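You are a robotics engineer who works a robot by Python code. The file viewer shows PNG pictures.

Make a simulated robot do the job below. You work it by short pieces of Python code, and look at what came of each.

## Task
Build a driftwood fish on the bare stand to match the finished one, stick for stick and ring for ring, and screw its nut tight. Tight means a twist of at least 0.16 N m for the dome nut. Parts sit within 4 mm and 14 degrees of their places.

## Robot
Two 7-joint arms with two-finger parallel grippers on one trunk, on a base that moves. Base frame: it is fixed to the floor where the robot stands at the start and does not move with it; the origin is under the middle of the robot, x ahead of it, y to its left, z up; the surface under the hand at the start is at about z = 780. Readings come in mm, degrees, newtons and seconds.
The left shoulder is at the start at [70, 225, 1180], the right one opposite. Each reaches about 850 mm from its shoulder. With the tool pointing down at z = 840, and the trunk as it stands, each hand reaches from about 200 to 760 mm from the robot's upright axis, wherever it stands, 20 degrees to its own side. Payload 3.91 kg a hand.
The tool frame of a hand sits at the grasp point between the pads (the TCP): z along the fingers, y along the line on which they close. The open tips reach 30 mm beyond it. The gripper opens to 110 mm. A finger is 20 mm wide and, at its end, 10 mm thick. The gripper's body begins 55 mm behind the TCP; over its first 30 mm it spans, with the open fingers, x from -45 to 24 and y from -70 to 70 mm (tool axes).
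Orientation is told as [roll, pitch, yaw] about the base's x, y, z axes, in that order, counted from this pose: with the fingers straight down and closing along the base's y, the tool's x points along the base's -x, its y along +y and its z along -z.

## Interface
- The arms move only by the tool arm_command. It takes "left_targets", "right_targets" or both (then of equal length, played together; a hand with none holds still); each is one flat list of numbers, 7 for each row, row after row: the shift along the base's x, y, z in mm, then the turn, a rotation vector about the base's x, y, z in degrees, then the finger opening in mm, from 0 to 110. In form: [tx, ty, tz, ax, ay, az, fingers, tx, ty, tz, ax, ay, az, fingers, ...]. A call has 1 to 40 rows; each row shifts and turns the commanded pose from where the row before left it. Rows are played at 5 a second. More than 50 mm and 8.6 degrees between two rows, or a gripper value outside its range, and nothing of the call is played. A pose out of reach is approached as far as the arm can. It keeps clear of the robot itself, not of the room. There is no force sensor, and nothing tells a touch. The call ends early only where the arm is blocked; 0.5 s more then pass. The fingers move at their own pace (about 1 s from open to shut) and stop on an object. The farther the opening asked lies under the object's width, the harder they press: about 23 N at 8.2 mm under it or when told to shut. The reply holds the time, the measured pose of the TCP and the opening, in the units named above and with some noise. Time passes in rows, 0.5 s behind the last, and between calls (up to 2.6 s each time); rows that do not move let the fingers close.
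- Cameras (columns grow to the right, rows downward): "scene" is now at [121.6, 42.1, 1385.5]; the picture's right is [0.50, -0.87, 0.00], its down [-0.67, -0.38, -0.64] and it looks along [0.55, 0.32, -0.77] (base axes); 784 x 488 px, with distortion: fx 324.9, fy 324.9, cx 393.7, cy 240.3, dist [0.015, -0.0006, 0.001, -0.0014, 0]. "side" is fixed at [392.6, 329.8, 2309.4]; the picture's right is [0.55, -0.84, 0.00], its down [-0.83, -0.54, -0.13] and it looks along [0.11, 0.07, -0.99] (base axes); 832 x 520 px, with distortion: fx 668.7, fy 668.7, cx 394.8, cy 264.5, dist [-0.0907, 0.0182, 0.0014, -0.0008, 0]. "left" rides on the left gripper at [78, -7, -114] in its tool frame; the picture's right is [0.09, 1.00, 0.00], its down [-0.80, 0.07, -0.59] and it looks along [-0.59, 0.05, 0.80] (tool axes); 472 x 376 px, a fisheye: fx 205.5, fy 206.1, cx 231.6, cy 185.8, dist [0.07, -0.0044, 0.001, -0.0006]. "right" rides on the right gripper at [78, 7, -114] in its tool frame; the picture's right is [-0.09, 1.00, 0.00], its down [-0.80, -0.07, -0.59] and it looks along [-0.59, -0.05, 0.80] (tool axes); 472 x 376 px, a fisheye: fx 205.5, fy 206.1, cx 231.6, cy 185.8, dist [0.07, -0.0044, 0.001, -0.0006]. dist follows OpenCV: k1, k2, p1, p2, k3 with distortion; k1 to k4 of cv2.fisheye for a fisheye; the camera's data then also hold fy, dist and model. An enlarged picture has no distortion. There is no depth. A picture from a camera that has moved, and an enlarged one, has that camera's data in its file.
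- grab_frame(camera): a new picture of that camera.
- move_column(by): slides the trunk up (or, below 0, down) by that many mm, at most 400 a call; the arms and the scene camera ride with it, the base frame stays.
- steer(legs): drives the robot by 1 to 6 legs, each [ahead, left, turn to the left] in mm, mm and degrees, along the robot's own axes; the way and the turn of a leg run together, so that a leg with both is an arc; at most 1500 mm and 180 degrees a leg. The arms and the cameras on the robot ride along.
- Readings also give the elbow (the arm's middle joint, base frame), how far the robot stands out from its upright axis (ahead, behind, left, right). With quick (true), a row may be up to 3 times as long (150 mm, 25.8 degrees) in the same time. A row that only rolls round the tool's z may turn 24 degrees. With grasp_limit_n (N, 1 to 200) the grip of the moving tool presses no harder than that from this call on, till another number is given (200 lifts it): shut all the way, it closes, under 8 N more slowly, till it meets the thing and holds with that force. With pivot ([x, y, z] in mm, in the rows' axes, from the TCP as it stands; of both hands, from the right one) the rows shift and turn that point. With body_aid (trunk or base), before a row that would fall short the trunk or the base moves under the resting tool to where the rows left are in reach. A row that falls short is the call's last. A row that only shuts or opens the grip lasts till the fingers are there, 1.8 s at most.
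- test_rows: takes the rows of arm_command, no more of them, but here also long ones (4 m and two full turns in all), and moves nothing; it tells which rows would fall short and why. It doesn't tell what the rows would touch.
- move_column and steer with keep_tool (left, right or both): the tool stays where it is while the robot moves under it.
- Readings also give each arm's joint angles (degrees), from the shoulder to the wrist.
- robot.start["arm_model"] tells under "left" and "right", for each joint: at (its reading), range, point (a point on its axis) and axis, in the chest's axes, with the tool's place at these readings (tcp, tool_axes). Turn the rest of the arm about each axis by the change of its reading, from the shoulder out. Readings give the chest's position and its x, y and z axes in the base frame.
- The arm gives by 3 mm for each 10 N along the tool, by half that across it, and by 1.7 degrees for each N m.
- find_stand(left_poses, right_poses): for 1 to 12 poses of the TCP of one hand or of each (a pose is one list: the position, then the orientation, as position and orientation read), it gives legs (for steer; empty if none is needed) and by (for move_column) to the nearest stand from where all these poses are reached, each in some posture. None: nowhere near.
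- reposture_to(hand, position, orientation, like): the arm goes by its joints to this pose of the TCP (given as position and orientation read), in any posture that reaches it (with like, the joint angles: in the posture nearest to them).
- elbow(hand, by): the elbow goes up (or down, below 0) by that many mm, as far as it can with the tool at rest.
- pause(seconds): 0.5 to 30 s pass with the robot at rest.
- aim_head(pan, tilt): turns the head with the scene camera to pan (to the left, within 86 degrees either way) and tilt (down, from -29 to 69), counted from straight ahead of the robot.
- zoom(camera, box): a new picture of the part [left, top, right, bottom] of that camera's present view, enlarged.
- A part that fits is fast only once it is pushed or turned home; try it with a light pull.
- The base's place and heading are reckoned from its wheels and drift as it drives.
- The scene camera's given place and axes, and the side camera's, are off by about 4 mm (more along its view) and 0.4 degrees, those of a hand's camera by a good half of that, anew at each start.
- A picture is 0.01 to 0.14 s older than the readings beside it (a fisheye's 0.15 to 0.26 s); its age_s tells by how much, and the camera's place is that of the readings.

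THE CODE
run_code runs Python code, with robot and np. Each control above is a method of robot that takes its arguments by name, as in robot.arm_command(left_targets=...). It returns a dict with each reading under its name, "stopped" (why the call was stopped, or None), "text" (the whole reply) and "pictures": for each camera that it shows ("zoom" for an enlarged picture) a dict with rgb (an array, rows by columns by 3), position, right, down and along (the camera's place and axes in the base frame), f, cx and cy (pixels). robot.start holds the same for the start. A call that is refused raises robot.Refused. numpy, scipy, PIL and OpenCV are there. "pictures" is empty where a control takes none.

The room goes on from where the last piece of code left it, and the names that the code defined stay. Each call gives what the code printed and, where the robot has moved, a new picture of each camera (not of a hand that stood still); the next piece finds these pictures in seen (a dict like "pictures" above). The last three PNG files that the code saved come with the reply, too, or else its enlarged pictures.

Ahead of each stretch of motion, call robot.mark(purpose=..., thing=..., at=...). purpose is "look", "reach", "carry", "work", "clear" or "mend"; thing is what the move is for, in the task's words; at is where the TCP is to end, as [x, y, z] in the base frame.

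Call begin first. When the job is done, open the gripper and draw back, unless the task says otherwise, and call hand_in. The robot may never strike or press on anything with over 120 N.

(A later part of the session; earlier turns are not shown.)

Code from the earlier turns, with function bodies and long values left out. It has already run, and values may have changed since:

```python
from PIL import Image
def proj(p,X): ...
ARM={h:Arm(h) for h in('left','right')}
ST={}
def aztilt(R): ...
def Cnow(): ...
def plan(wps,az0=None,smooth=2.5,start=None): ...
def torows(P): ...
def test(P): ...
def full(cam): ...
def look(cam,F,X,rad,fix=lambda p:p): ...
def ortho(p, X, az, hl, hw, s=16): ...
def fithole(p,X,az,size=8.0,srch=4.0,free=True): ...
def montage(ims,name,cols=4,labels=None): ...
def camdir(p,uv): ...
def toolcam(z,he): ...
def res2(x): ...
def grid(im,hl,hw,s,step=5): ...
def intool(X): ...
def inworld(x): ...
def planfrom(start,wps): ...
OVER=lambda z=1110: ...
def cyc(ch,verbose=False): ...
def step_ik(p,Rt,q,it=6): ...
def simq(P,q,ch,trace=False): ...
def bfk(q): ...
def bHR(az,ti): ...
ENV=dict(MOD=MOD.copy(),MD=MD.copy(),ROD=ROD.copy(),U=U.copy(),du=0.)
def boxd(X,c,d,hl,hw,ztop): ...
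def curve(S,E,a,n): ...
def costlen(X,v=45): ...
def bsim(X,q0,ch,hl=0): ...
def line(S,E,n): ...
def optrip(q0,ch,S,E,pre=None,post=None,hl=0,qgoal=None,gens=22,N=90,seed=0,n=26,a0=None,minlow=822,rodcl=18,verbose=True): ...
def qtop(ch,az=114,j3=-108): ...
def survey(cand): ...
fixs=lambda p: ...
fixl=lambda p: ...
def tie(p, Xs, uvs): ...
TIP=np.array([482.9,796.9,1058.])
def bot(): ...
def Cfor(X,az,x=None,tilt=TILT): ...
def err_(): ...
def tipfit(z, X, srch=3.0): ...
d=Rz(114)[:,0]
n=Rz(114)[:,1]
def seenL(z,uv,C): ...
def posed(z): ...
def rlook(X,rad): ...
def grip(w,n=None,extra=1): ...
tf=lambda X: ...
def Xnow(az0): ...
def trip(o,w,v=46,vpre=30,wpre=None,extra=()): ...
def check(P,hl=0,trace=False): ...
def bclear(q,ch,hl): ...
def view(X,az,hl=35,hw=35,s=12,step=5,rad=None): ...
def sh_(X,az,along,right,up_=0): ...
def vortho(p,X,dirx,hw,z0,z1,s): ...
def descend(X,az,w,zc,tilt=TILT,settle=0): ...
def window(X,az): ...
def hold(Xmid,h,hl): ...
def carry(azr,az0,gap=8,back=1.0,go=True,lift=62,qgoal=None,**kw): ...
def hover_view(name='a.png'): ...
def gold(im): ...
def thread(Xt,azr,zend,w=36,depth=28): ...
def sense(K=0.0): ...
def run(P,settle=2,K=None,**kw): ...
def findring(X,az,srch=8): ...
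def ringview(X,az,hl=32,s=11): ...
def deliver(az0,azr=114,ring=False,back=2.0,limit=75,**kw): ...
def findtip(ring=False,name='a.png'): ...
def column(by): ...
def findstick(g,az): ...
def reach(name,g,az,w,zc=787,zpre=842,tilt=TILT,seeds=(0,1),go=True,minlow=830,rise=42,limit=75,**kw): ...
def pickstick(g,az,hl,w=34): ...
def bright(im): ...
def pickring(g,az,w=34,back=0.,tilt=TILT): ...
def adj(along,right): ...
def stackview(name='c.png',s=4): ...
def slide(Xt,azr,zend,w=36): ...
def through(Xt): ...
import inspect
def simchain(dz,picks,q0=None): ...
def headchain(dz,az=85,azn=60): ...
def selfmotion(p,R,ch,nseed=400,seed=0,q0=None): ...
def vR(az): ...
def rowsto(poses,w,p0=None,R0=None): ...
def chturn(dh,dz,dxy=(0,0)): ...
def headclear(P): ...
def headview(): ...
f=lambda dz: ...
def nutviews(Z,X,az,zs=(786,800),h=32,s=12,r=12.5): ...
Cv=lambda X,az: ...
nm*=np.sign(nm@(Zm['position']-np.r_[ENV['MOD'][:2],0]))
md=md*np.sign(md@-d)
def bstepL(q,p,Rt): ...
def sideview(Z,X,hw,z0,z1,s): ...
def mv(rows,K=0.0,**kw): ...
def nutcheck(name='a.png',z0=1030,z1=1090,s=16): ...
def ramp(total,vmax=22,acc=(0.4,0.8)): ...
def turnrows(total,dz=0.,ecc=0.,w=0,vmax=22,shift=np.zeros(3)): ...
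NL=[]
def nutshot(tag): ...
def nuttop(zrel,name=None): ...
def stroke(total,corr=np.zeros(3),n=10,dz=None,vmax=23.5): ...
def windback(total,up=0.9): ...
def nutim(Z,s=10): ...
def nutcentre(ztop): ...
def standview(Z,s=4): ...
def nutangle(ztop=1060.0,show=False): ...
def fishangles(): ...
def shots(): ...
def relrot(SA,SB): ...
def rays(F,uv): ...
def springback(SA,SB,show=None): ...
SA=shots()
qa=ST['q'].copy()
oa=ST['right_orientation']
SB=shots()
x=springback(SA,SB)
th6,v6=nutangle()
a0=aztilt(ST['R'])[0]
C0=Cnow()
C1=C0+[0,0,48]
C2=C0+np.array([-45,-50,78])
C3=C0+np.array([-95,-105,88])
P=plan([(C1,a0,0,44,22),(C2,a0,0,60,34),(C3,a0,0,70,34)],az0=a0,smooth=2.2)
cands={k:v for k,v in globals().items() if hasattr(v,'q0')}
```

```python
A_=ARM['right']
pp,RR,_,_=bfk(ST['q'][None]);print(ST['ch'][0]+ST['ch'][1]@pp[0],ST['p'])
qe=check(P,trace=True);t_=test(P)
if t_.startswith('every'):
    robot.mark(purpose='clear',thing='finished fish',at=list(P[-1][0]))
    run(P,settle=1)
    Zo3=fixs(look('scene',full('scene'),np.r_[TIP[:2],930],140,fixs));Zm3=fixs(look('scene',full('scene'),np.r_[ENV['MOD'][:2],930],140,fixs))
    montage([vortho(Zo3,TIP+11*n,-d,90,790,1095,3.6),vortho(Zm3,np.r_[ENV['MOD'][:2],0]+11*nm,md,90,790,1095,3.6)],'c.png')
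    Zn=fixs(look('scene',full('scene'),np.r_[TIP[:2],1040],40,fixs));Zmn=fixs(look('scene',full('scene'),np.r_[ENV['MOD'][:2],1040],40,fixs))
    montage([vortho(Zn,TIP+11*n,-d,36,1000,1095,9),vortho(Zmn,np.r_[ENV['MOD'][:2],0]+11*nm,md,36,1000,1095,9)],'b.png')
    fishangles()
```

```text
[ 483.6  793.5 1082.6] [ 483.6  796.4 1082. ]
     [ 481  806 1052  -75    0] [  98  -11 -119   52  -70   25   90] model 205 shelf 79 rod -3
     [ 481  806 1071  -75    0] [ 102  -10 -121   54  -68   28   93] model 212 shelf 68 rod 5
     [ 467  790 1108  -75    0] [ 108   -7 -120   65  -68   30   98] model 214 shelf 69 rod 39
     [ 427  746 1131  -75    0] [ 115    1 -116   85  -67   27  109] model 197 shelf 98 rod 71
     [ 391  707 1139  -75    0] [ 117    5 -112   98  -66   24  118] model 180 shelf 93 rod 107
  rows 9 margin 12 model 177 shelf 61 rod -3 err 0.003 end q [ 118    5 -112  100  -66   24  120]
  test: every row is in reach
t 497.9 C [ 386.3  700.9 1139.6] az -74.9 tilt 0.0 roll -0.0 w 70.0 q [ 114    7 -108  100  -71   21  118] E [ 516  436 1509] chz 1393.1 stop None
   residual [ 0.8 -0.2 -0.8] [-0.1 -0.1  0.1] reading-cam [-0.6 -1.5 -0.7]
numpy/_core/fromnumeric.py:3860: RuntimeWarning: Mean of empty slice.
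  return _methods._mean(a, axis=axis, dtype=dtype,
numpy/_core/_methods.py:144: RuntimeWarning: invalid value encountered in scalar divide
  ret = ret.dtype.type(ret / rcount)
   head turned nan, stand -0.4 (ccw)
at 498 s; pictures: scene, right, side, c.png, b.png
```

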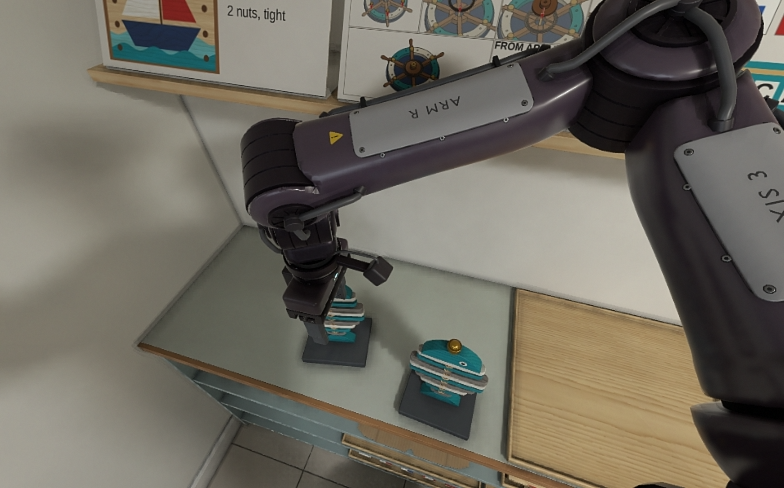

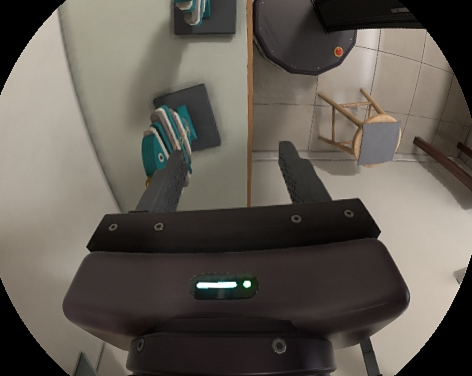

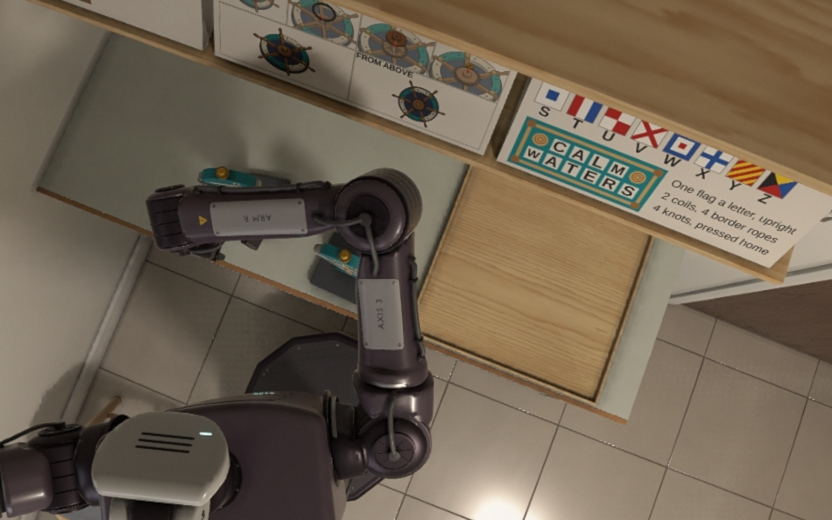

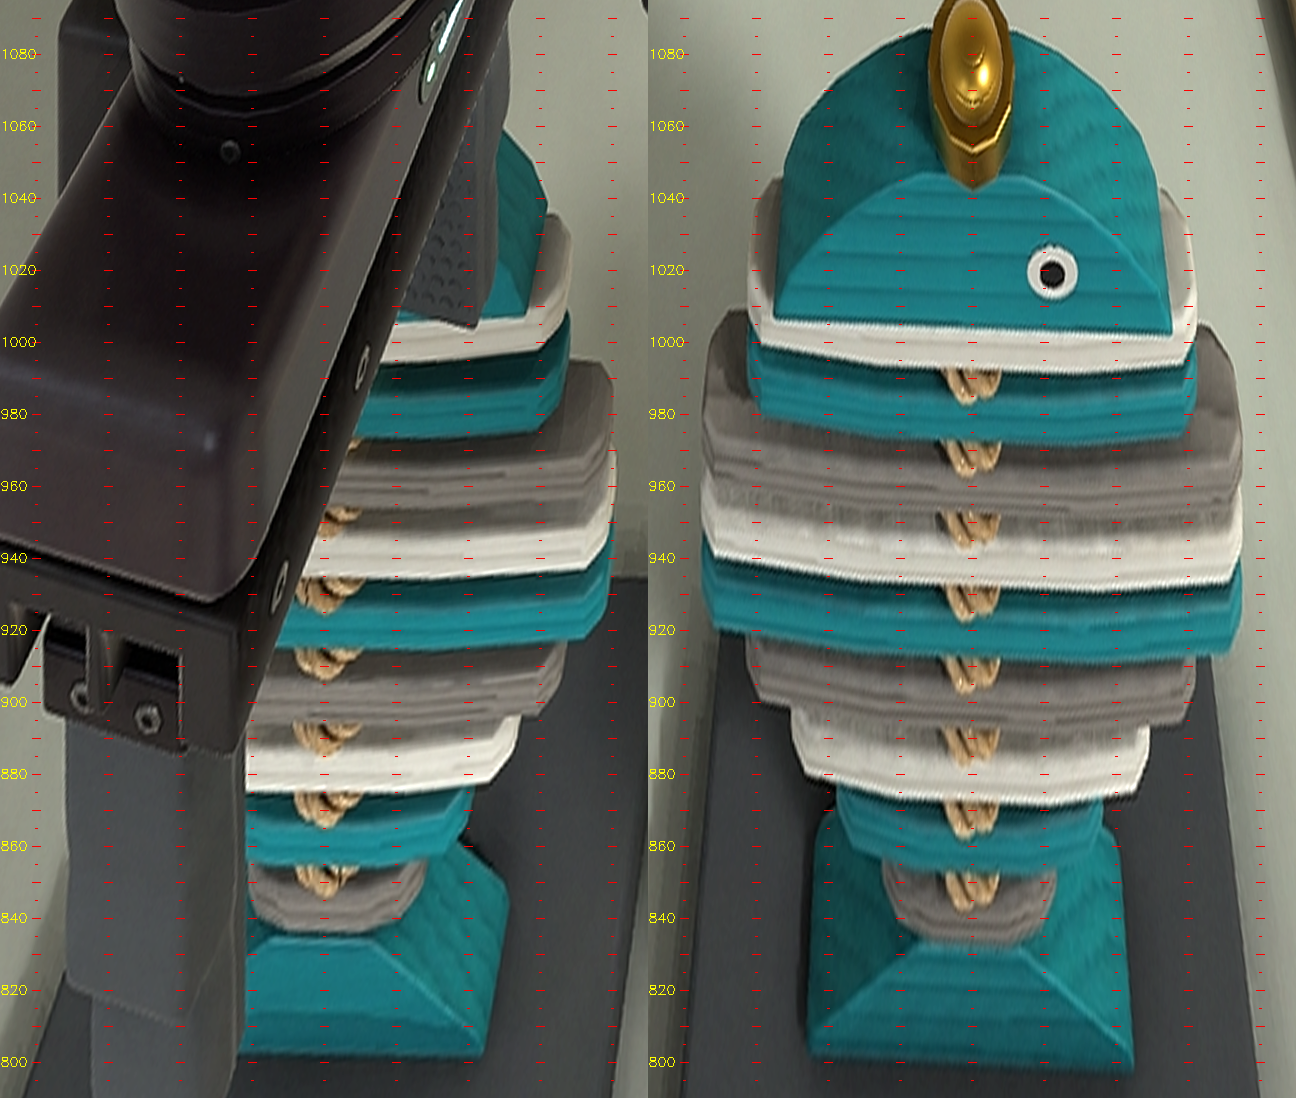

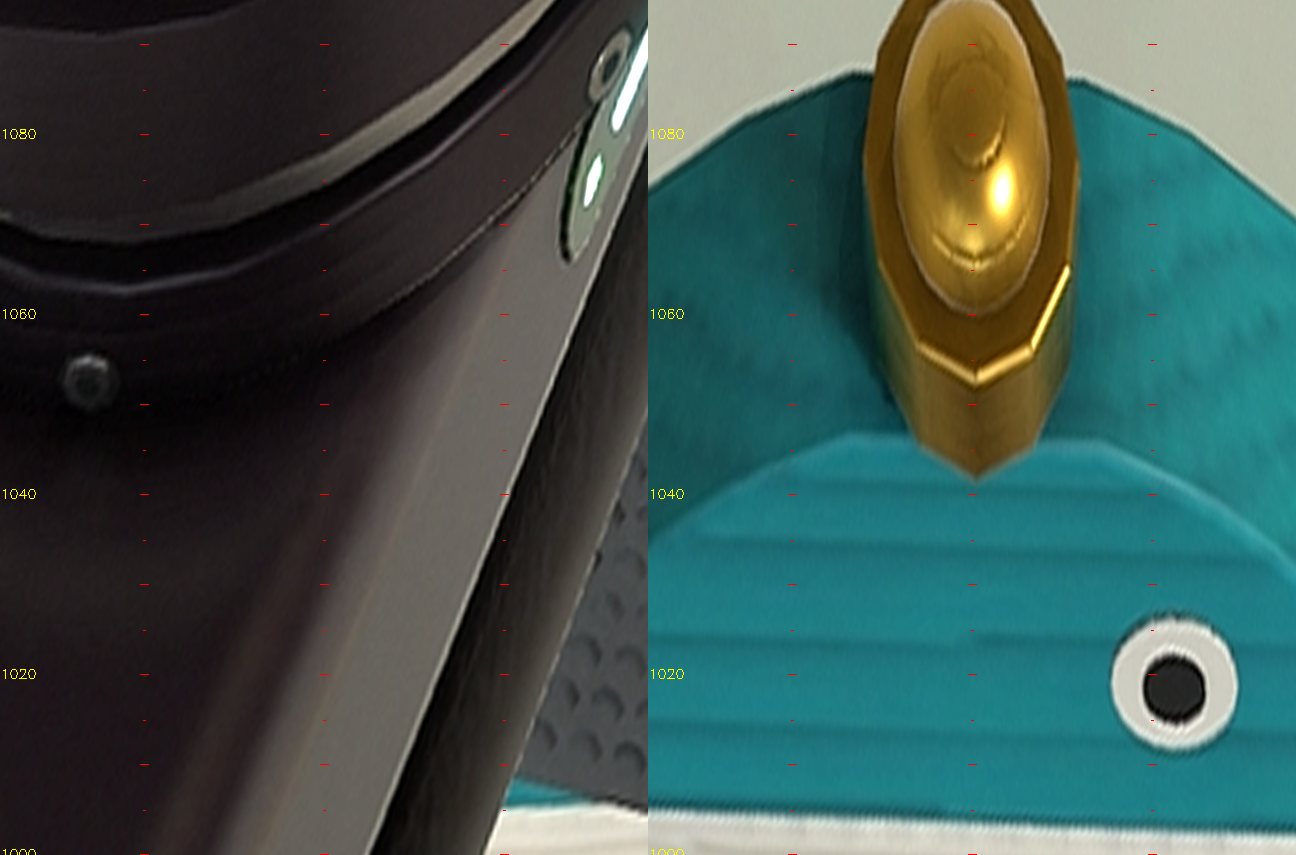

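```python
FL=full('left');Xm=np.r_[ENV['MOD'][:2],1045.]
print(proj(fixl(FL),np.r_[TIP[:2],1045]),proj(fixl(FL),Xm))
ZLa=fixl(look('left',FL,np.r_[TIP[:2],1040],25,fixl))
try:
    ZLb=fixl(look('left',FL,Xm,25,fixl))
    montage([vortho(ZLa,TIP+11*n,-d,45,995,1085,8),vortho(ZLb,Xm+11*nm,md,45,995,1085,8)],'a.png')
except Exception as e:print(e)
ZLc=fixl(look('left',FL,np.r_[TIP[:2],930],160,fixl));Image.fromarray(vortho(ZLc,TIP+11*n,-d,100,780,1085,3.4)).save('b.png')
print(SA[0][0]['position'])
montage([vortho(NL[-4][1],TIP+11*n,-d,36,1000,1095,9),vortho(Zmn,Xm+11*nm,md,36,1000,1095,9)],'c.png');print([x[0] for x in NL],NL[-4][1]['position'],Zmn['position'])
```

```text
[[ 47.5 185.3]] [[-24.1 117.6]]
[ 497.8  721.5 1195.5]
['116', '300', 'open1', '620', '940', '1260', '1580', '1715', 't1', 't2', 't3'] [ 208.5  477.7 1609.1] [ 208.   476.3 1597.5]
at 498 s; pictures: a.png, b.png, c.png
```

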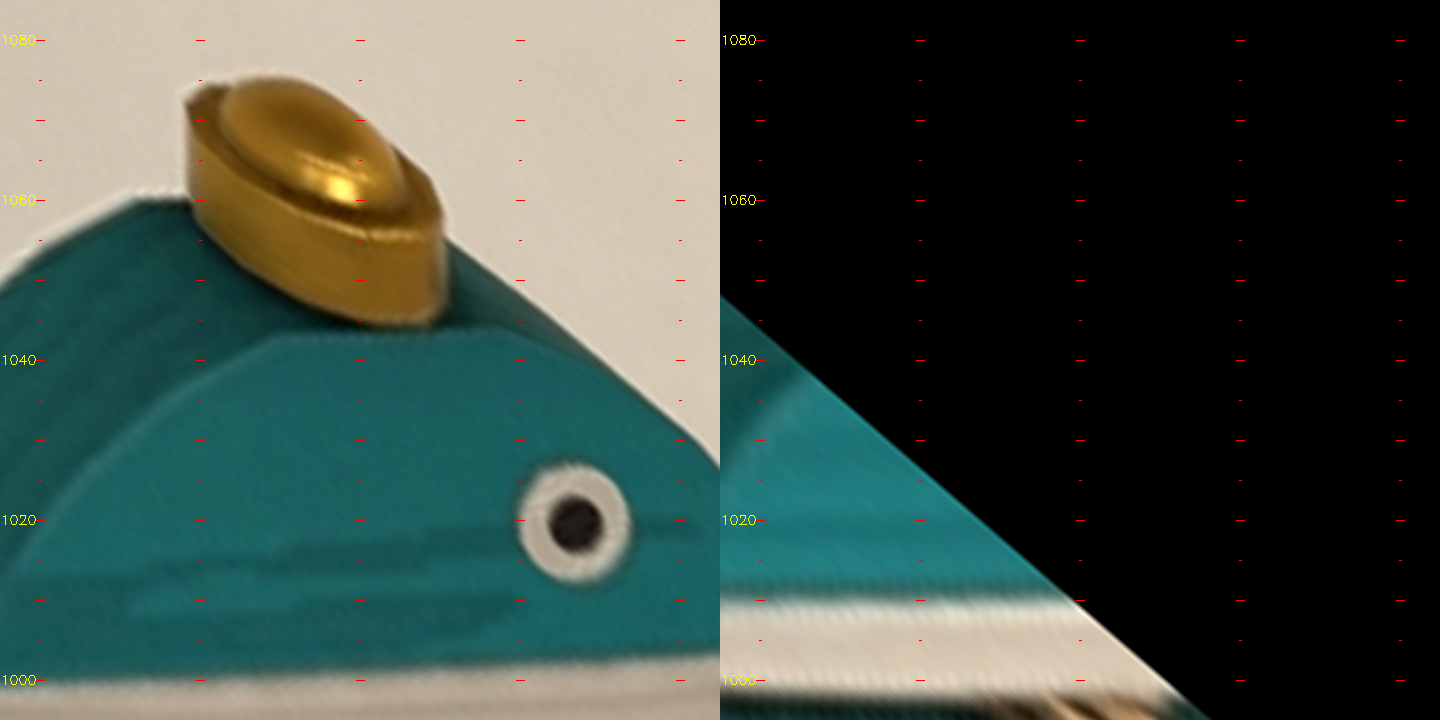

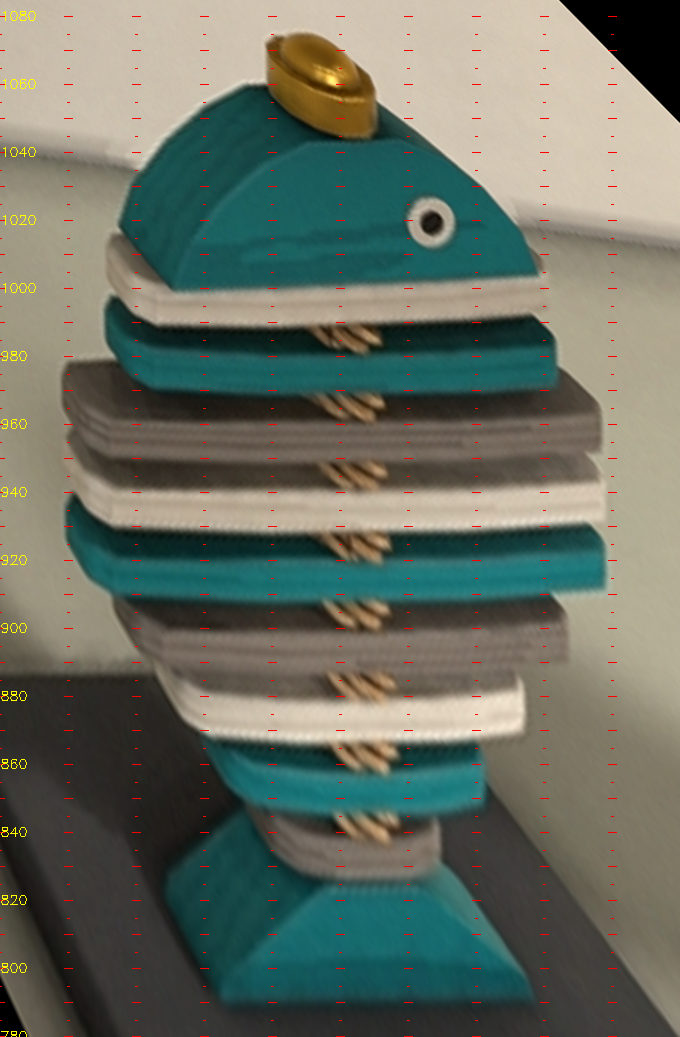

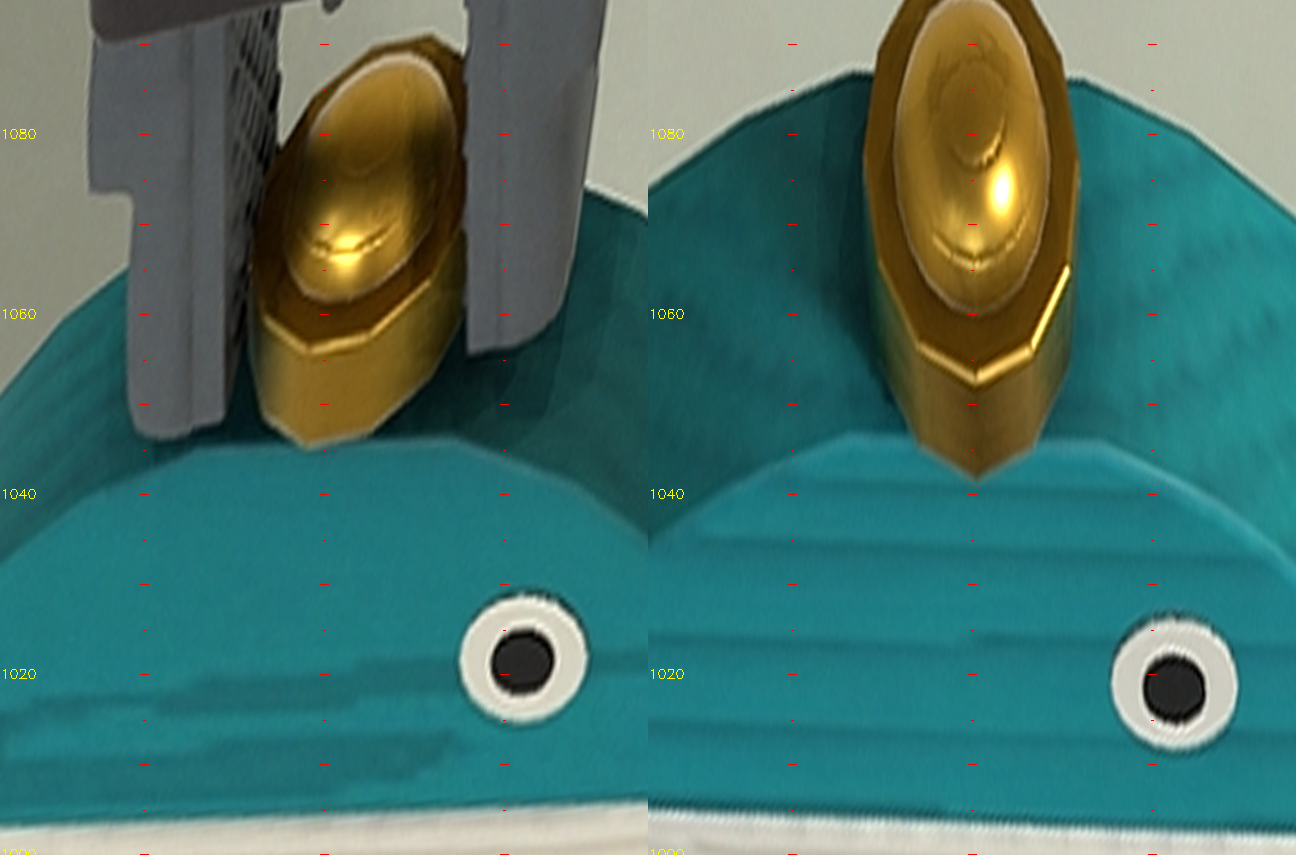

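Request:
hand_in()

```text
Handed in.
```

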